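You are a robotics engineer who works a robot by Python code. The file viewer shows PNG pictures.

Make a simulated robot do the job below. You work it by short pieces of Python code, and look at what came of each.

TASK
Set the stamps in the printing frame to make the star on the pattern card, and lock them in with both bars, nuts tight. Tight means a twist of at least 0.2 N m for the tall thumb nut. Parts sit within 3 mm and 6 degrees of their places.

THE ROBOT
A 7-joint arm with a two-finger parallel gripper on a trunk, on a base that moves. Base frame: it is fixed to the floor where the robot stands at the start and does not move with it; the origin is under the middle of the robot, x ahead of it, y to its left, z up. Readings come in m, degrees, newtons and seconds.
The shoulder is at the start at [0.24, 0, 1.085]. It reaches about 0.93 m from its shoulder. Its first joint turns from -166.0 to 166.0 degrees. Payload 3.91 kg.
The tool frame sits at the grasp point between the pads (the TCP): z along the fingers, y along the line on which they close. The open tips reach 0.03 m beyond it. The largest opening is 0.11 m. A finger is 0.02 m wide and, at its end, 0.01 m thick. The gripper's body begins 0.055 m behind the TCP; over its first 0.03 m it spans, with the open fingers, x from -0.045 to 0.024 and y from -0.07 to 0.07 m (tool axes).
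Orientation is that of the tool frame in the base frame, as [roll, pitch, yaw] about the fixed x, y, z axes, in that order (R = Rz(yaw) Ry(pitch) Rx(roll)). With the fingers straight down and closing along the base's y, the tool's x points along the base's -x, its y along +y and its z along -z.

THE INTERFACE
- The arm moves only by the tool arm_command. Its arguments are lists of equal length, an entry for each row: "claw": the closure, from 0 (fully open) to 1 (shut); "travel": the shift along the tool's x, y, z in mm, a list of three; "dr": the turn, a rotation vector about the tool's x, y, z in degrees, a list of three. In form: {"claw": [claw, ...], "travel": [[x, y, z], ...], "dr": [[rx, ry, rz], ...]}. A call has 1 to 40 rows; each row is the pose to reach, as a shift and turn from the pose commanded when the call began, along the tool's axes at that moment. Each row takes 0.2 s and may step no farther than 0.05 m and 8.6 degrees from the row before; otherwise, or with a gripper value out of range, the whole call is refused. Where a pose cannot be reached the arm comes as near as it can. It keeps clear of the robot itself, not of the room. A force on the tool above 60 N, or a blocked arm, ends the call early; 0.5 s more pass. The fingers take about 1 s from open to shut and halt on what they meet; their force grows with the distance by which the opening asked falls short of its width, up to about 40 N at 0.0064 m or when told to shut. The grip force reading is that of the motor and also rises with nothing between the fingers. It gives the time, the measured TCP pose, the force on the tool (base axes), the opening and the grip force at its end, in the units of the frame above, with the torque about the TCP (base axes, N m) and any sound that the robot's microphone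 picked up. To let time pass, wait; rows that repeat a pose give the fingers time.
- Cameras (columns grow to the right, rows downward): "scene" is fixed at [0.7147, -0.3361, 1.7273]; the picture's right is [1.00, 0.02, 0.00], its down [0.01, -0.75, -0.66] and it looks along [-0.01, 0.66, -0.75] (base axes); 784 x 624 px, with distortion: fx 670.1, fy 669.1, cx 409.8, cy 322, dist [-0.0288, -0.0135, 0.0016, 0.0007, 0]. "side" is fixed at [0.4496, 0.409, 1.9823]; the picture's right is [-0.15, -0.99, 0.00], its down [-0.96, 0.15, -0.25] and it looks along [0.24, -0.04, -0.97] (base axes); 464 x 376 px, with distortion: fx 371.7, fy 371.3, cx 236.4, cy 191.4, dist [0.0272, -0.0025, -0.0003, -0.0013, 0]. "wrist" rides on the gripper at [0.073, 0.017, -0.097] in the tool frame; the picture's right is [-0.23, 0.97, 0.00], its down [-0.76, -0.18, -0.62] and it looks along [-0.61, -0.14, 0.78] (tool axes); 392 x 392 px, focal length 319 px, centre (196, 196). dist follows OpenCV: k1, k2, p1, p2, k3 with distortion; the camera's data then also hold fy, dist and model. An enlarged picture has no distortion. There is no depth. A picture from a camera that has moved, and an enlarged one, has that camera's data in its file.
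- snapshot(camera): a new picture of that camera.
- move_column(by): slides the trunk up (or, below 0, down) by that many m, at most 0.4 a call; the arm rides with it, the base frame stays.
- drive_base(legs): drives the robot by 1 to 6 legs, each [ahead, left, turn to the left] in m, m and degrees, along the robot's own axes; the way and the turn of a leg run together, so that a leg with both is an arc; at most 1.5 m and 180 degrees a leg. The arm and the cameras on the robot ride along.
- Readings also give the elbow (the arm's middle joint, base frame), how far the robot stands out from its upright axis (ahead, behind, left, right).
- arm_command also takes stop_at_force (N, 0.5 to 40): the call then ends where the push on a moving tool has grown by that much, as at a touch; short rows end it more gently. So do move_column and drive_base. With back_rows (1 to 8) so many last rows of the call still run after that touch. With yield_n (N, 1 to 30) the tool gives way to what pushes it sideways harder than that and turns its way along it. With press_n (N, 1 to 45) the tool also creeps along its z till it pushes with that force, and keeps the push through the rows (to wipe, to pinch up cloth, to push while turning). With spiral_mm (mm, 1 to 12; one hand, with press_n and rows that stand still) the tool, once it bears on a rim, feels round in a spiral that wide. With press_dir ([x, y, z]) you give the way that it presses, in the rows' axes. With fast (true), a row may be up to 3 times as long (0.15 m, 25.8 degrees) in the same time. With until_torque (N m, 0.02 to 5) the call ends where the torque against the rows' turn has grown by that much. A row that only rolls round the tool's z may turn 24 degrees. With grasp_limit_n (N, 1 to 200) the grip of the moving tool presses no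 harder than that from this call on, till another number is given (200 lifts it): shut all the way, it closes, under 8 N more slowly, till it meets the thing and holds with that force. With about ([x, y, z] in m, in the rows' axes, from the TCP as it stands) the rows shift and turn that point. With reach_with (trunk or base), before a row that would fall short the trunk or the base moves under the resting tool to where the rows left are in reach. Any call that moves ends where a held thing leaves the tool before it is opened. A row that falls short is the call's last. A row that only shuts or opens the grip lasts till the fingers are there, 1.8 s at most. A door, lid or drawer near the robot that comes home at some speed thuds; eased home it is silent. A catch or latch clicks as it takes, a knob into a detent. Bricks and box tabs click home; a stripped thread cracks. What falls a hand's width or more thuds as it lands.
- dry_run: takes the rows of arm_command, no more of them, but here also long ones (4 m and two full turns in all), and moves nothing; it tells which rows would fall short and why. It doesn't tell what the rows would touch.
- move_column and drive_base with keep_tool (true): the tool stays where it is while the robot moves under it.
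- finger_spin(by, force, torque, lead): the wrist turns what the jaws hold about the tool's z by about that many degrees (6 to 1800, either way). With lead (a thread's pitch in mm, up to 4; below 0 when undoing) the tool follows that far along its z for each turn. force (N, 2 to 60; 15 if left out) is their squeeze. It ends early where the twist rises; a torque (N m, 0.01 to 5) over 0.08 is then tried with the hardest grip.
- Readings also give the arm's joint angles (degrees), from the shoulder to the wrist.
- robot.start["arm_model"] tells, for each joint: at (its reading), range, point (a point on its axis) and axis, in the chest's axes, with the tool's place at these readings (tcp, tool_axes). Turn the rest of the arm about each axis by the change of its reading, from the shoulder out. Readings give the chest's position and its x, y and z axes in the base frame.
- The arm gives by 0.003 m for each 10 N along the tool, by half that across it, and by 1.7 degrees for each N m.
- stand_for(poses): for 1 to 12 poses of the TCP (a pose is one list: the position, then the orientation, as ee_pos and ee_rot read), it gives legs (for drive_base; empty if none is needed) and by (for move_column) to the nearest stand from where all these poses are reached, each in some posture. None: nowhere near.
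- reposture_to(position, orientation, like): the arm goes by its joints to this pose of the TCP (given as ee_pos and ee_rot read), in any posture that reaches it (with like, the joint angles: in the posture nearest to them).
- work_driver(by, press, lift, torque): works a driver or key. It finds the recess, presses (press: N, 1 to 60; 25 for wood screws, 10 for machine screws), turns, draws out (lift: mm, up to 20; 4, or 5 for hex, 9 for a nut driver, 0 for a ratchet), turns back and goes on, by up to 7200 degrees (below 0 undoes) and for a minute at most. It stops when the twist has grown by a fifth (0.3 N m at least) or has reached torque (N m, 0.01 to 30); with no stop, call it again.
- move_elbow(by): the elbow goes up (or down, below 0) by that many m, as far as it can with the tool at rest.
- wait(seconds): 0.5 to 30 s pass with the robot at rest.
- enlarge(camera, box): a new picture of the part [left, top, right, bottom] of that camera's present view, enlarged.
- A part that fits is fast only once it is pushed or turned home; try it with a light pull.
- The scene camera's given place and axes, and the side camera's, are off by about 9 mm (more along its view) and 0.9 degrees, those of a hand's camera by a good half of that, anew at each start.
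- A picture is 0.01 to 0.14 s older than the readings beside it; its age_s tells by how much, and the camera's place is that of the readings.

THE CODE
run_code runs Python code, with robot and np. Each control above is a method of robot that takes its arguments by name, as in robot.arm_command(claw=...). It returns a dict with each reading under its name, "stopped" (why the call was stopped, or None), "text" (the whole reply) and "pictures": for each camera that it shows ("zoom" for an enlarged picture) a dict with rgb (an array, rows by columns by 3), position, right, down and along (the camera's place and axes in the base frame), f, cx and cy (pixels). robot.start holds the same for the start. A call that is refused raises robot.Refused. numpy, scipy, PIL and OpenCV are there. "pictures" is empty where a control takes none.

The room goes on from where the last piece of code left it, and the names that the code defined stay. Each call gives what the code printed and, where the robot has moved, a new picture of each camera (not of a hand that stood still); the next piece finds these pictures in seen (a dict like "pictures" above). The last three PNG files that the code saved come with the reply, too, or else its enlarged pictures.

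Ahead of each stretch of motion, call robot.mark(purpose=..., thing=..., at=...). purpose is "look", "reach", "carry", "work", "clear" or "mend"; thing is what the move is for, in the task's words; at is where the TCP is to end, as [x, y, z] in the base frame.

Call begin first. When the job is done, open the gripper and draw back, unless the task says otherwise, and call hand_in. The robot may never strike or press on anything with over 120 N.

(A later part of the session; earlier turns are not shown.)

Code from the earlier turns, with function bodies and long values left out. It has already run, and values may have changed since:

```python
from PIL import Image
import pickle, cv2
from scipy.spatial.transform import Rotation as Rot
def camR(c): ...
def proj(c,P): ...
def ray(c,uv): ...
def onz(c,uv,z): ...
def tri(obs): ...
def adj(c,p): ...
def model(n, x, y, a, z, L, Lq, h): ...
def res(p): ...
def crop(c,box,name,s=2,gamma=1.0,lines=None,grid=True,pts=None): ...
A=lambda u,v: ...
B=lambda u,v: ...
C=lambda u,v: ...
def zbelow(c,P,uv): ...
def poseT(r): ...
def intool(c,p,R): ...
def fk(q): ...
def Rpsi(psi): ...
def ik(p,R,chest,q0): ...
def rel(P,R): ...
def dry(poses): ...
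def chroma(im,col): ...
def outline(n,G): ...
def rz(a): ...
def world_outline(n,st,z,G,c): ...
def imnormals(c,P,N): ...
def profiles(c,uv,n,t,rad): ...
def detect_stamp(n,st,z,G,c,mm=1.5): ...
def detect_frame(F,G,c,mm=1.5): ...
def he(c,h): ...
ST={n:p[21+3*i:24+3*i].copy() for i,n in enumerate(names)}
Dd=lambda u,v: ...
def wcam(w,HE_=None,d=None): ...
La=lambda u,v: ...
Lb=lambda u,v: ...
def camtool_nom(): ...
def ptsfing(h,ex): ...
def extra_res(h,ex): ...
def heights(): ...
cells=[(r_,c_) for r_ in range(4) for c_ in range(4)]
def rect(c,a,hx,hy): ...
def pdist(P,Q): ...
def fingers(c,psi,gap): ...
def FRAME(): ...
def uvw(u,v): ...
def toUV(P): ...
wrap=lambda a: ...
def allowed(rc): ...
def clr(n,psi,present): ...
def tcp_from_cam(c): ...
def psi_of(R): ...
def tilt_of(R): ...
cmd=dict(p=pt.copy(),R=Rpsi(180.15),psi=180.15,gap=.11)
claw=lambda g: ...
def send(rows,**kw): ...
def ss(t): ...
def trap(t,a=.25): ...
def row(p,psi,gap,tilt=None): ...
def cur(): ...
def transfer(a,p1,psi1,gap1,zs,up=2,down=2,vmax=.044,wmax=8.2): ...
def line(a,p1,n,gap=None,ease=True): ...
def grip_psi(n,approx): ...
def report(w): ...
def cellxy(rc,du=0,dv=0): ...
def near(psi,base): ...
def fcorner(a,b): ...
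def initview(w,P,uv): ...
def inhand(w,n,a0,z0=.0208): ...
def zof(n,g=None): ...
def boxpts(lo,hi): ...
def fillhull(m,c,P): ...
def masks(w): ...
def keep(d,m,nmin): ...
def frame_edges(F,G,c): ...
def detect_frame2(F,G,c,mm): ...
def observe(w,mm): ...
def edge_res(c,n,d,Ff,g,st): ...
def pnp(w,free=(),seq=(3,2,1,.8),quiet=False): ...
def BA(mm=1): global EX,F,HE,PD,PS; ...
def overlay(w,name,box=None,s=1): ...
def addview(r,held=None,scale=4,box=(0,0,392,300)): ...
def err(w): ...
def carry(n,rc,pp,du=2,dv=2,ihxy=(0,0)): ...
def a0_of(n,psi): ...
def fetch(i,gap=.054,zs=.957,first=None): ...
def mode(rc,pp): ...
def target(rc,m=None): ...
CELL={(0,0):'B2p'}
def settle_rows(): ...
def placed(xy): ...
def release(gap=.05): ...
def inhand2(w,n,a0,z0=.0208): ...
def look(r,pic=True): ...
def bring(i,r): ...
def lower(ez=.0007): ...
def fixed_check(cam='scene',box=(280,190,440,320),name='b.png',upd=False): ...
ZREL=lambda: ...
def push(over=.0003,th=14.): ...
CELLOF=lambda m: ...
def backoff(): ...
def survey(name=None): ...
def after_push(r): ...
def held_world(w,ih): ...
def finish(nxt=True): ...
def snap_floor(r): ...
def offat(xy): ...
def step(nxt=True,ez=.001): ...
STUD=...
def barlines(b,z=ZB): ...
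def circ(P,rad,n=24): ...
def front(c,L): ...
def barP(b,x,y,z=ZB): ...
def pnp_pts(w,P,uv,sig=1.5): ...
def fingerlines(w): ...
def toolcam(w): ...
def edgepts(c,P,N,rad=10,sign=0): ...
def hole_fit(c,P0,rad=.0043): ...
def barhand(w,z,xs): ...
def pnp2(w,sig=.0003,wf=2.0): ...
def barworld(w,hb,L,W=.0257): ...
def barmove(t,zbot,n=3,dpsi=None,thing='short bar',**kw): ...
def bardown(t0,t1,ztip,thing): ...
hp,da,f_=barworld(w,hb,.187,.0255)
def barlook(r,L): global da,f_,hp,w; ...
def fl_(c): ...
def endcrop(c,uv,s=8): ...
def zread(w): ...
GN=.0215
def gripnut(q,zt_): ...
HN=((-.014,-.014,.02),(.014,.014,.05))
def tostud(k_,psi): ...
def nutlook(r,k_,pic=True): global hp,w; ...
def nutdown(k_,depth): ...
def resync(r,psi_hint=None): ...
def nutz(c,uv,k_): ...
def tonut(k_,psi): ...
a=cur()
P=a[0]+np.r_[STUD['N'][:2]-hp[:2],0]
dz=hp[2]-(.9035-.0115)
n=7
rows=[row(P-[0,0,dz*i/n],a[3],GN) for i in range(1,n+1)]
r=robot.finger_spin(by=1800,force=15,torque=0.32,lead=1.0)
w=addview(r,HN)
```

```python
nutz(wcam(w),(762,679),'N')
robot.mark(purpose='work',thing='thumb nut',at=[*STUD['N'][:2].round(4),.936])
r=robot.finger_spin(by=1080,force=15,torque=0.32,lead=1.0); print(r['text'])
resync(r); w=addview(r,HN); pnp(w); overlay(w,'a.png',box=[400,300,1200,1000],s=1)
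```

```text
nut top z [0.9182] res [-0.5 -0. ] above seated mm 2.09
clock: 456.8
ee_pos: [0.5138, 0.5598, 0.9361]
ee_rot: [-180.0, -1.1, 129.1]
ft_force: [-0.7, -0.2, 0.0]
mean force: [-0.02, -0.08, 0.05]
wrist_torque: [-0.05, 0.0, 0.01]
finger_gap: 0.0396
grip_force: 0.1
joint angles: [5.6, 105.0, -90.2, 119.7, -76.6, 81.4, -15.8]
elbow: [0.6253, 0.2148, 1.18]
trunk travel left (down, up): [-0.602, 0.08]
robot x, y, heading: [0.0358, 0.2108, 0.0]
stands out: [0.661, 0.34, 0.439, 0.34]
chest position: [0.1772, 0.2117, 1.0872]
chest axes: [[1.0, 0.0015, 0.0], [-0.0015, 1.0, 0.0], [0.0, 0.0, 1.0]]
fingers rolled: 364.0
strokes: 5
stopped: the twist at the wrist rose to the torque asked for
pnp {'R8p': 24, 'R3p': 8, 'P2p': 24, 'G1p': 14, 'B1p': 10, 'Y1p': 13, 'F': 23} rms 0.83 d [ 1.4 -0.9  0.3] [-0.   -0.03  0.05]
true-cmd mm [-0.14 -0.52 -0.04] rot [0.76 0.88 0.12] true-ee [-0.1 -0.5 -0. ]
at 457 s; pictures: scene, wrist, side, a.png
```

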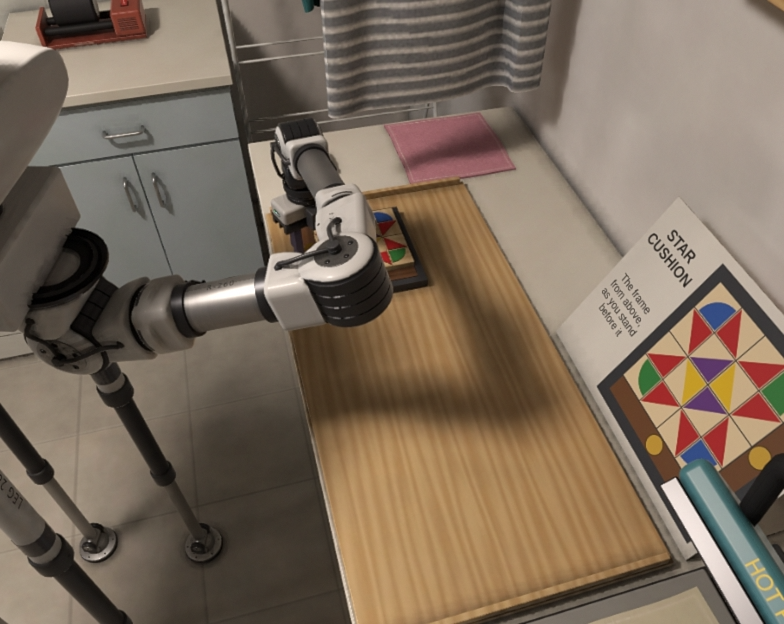

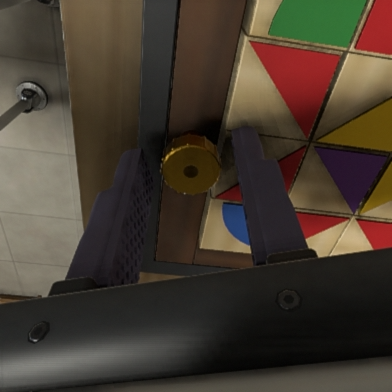

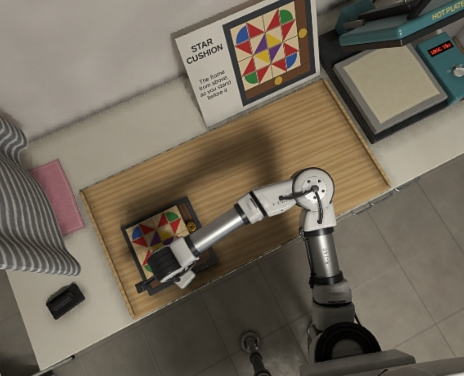

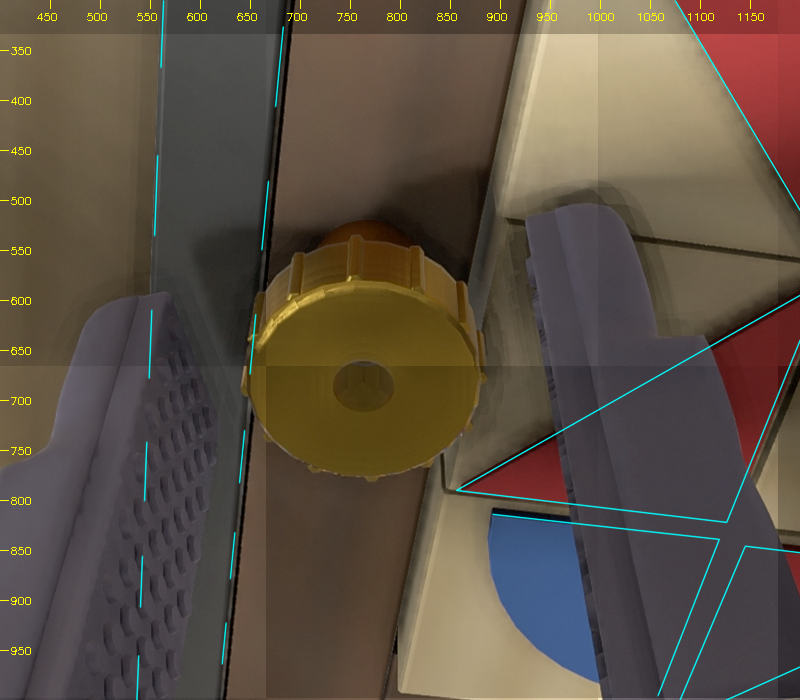

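```python
nutz(wcam(w),(763.5,686),'N')
cmd['R']=Rot.from_rotvec(np.radians([.6,.7,0])).as_matrix()@cmd['R']
H=np.array([.79,.24,1.0])
rows=transfer(cur(),H,cmd['psi'],.11,1.0,up=2,down=0)
robot.mark(purpose='clear',thing='printing frame',at=H.tolist())
r=send(rows)
o1,cs2=fixed_check('scene',(280,195,435,315),'a.png'); o2,cd2=fixed_check('side',(112,188,222,298),None)
# view from above, upright as on the card
g=np.stack(np.meshgrid(np.arange(-20,208,.3),np.arange(-20,208,.3)),-1); o_,U,V=FRAME()
P=np.concatenate([o_+g[...,:1]*U/1000+g[...,1:]*V/1000,np.full(g.shape[:2]+(1,),ZREL())],-1); uv=proj(cd2,P).astype(np.float32)
Image.fromarray(cv2.remap(cd2['rgb'],uv[...,0],uv[...,1],cv2.INTER_CUBIC)).save('b.png')
for rc in cells:
    n=CELL[rc]; vs=[o[n] for o in (o1,o2) if n in o]; v=np.mean(vs,0) if vs else np.r_[toUV(ST[n][:2]),0]
    print(rc,n,len(vs),v.round(1),'off mm',np.linalg.norm(v[:2]-(20.4+40.5*np.array(rc[::-1]))).round(1))
t_=[]
for k_ in 'NR':
    q=proj(cs2,STUD[k_]); t_.append(crop(cs2,[q[0]-65,q[1]-75,q[0]+65,q[1]+75],None,4,.5,grid=False,lines=circ(np.r_[STUD[k_][:2],.8898],.007)+circ(np.r_[STUD[k_][:2],.9163],.0035))[:590,:510])
Image.fromarray(np.hstack(t_)).save('c.png')
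```

```text
nut top z [0.9174] res [-1.1 -0. ] above seated mm 1.3
t 460.2 stopped None meas-cmd [ 0.2 -0.9 -0.7] rot [0.2 0.3 0.1] F [-0.1, -0.4, -1.2] gap 0.1099 0.0 q [46.9, 100.7, -82.3, 97.5, -77.9, 96.1, -77.1] el [0.5429, -0.019, 1.161]
  >> ["joints allow a turn about the tool's z of: [250.0, -90.0]"]
scene {'B1p': [140.8, 141.1, 0.4], 'B2p': [20.6, 20.3, -0.1], 'G1p': [20.7, 140.4, -0.0], 'P1p': [60.7, 60.4, 0.1], 'P2p': [100.9, 100.3, 0.1], 'R1p': [60.7, 20.3, 0.0], 'R2p': [20.7, 100.4, 0.1], 'R3p': [141.5, 60.1, 0.1], 'R4p': [20.6, 60.0, 0.1], 'R5p': [101.4, 20.4, 0.2], 'R6p': [100.7, 140.7, 0.1], 'R7p': [141.2, 100.4, 0.1], 'R8p': [60.6, 141.8, 0.1], 'Y1p': [60.7, 99.8, 0.2]}
side {'B1p': [140.3, 141.0, 0.4], 'B2p': [20.2, 20.5, 0.4], 'P1p': [60.4, 60.5, 0.1], 'P2p': [100.4, 100.1, 0.0], 'R1p': [60.5, 20.3, -0.0], 'R2p': [20.2, 100.5, -0.0], 'R3p': [141.3, 59.7, 0.1], 'R4p': [20.0, 59.7, 0.2], 'R5p': [101.1, 20.4, 0.2], 'R6p': [100.2, 140.6, 0.1], 'R7p': [140.9, 100.5, -0.1], 'R8p': [60.3, 141.6, 0.0]}
(0, 0) B2p 2 [20.4 20.4  0.2] off mm 0.0
(0, 1) R1p 2 [60.6 20.3  0. ] off mm 0.3
(0, 2) R5p 2 [101.2  20.4   0.2] off mm 0.2
(0, 3) G2p 0 [141.4  20.3   0. ] off mm 0.5
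(1, 0) R4p 2 [20.3 59.8  0.2] off mm 1.1
(1, 1) P1p 2 [60.6 60.4  0.1] off mm 0.6
(1, 2) Y2p 0 [100.5  60.4   0. ] off mm 1.0
(1, 3) R3p 2 [141.4  59.9   0.1] off mm 1.1
(2, 0) R2p 2 [ 20.4 100.4   0. ] off mm 1.0
(2, 1) Y1p 1 [60.7 99.8  0.2] off mm 1.6
(2, 2) P2p 2 [100.6 100.2   0. ] off mm 1.4
(2, 3) R7p 2 [141.  100.4   0. ] off mm 1.3
(3, 0) G1p 1 [ 20.7 140.4   0. ] off mm 1.5
(3, 1) R8p 2 [ 60.4 141.7   0. ] off mm 0.5
(3, 2) R6p 2 [100.4 140.6   0.1] off mm 1.6
(3, 3) B1p 2 [140.6 141.    0.4] off mm 1.6
at 460 s; pictures: scene, wrist, side, a.png, b.png, c.png
```

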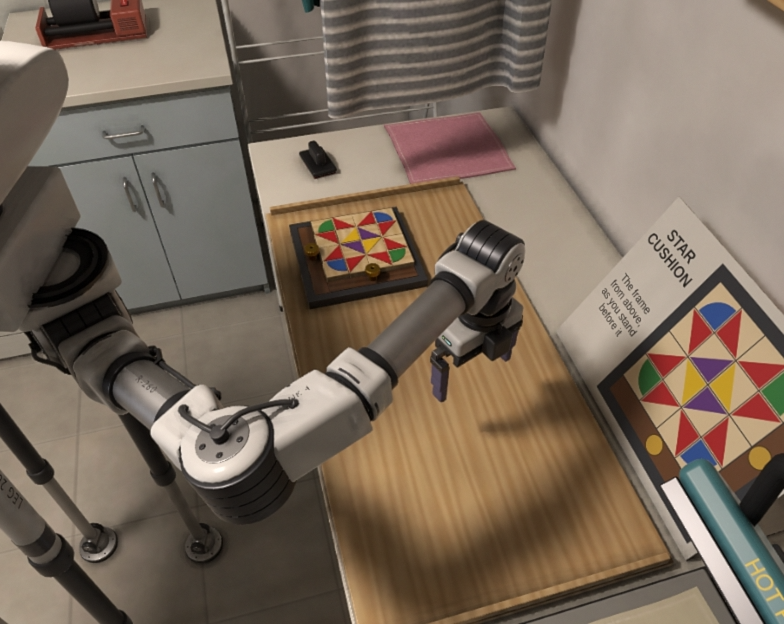

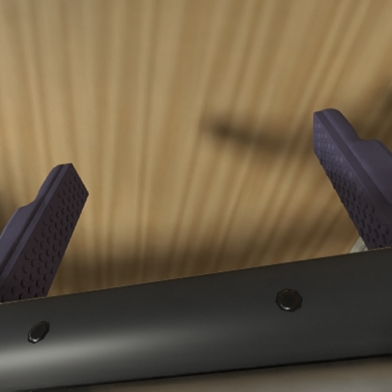

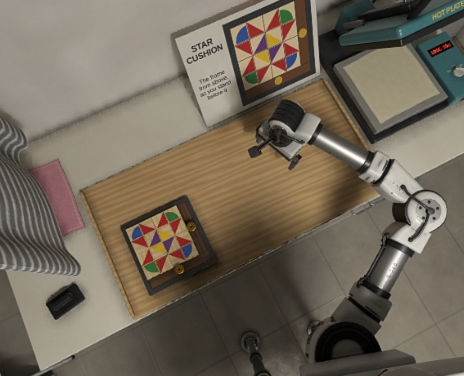

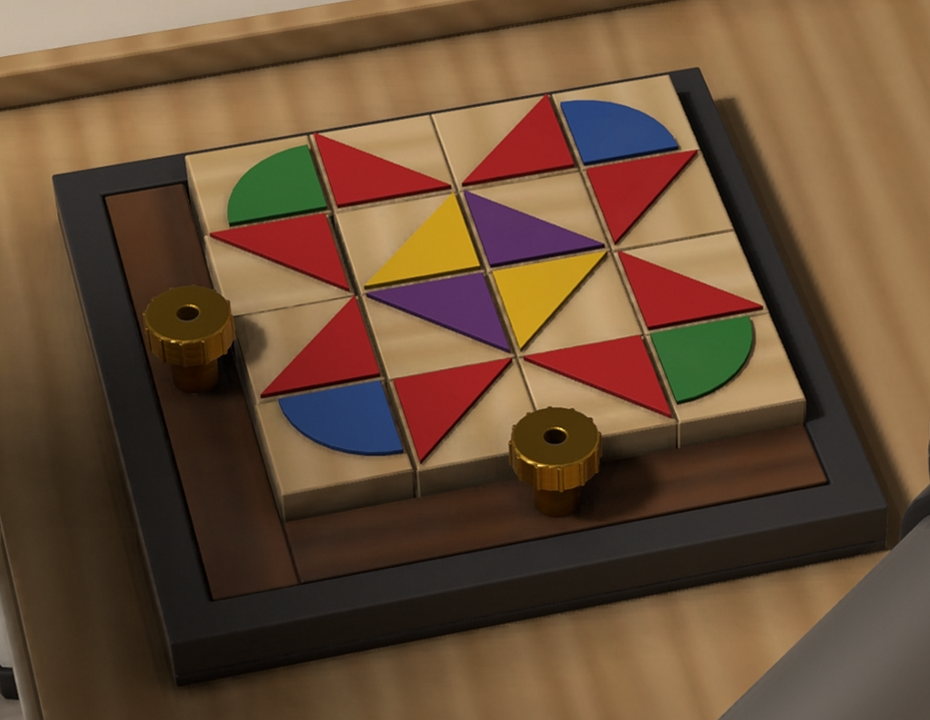

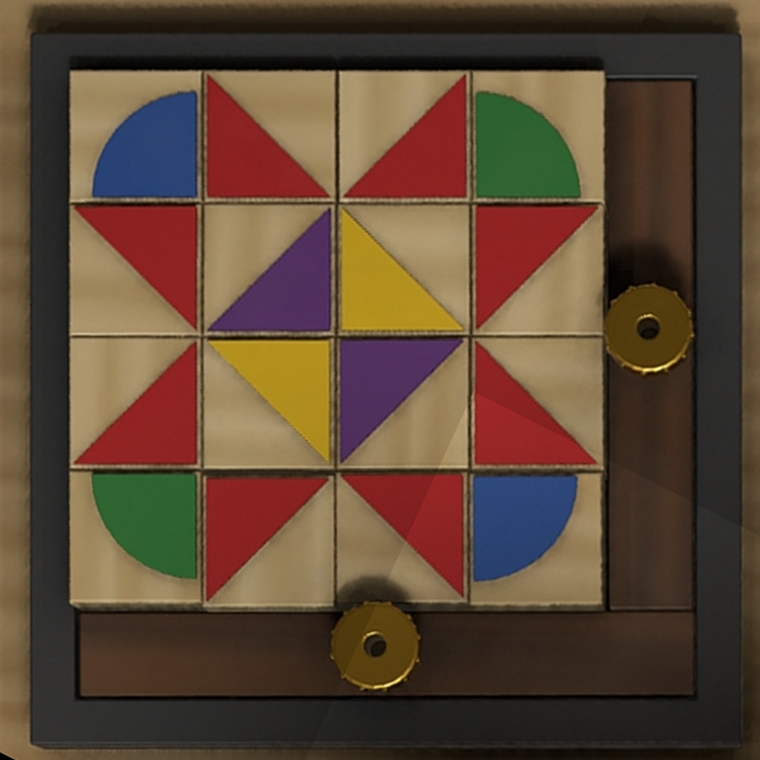

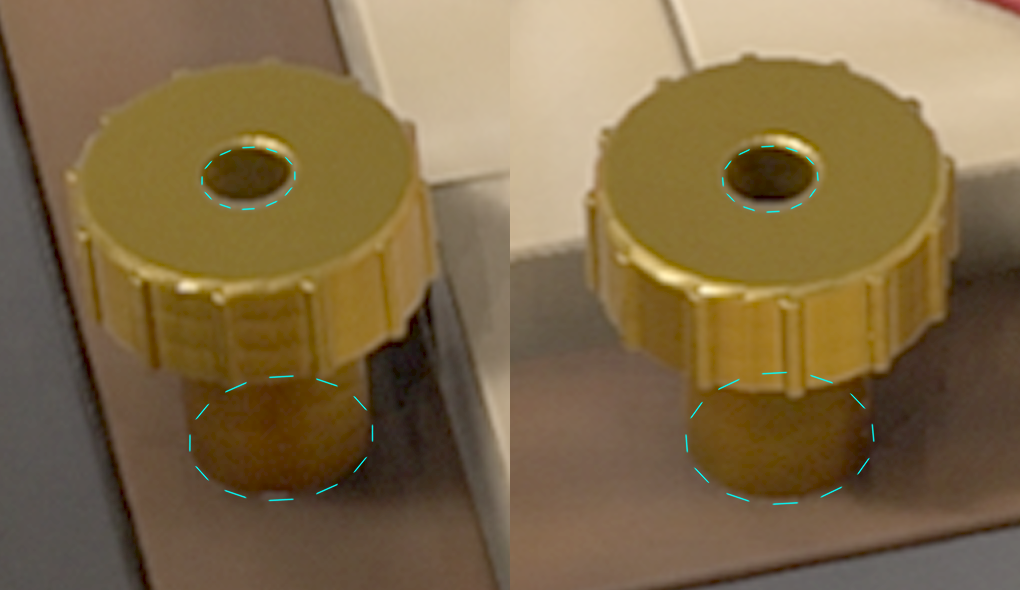

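Request:
hand_in()

```text
Handed in.
```

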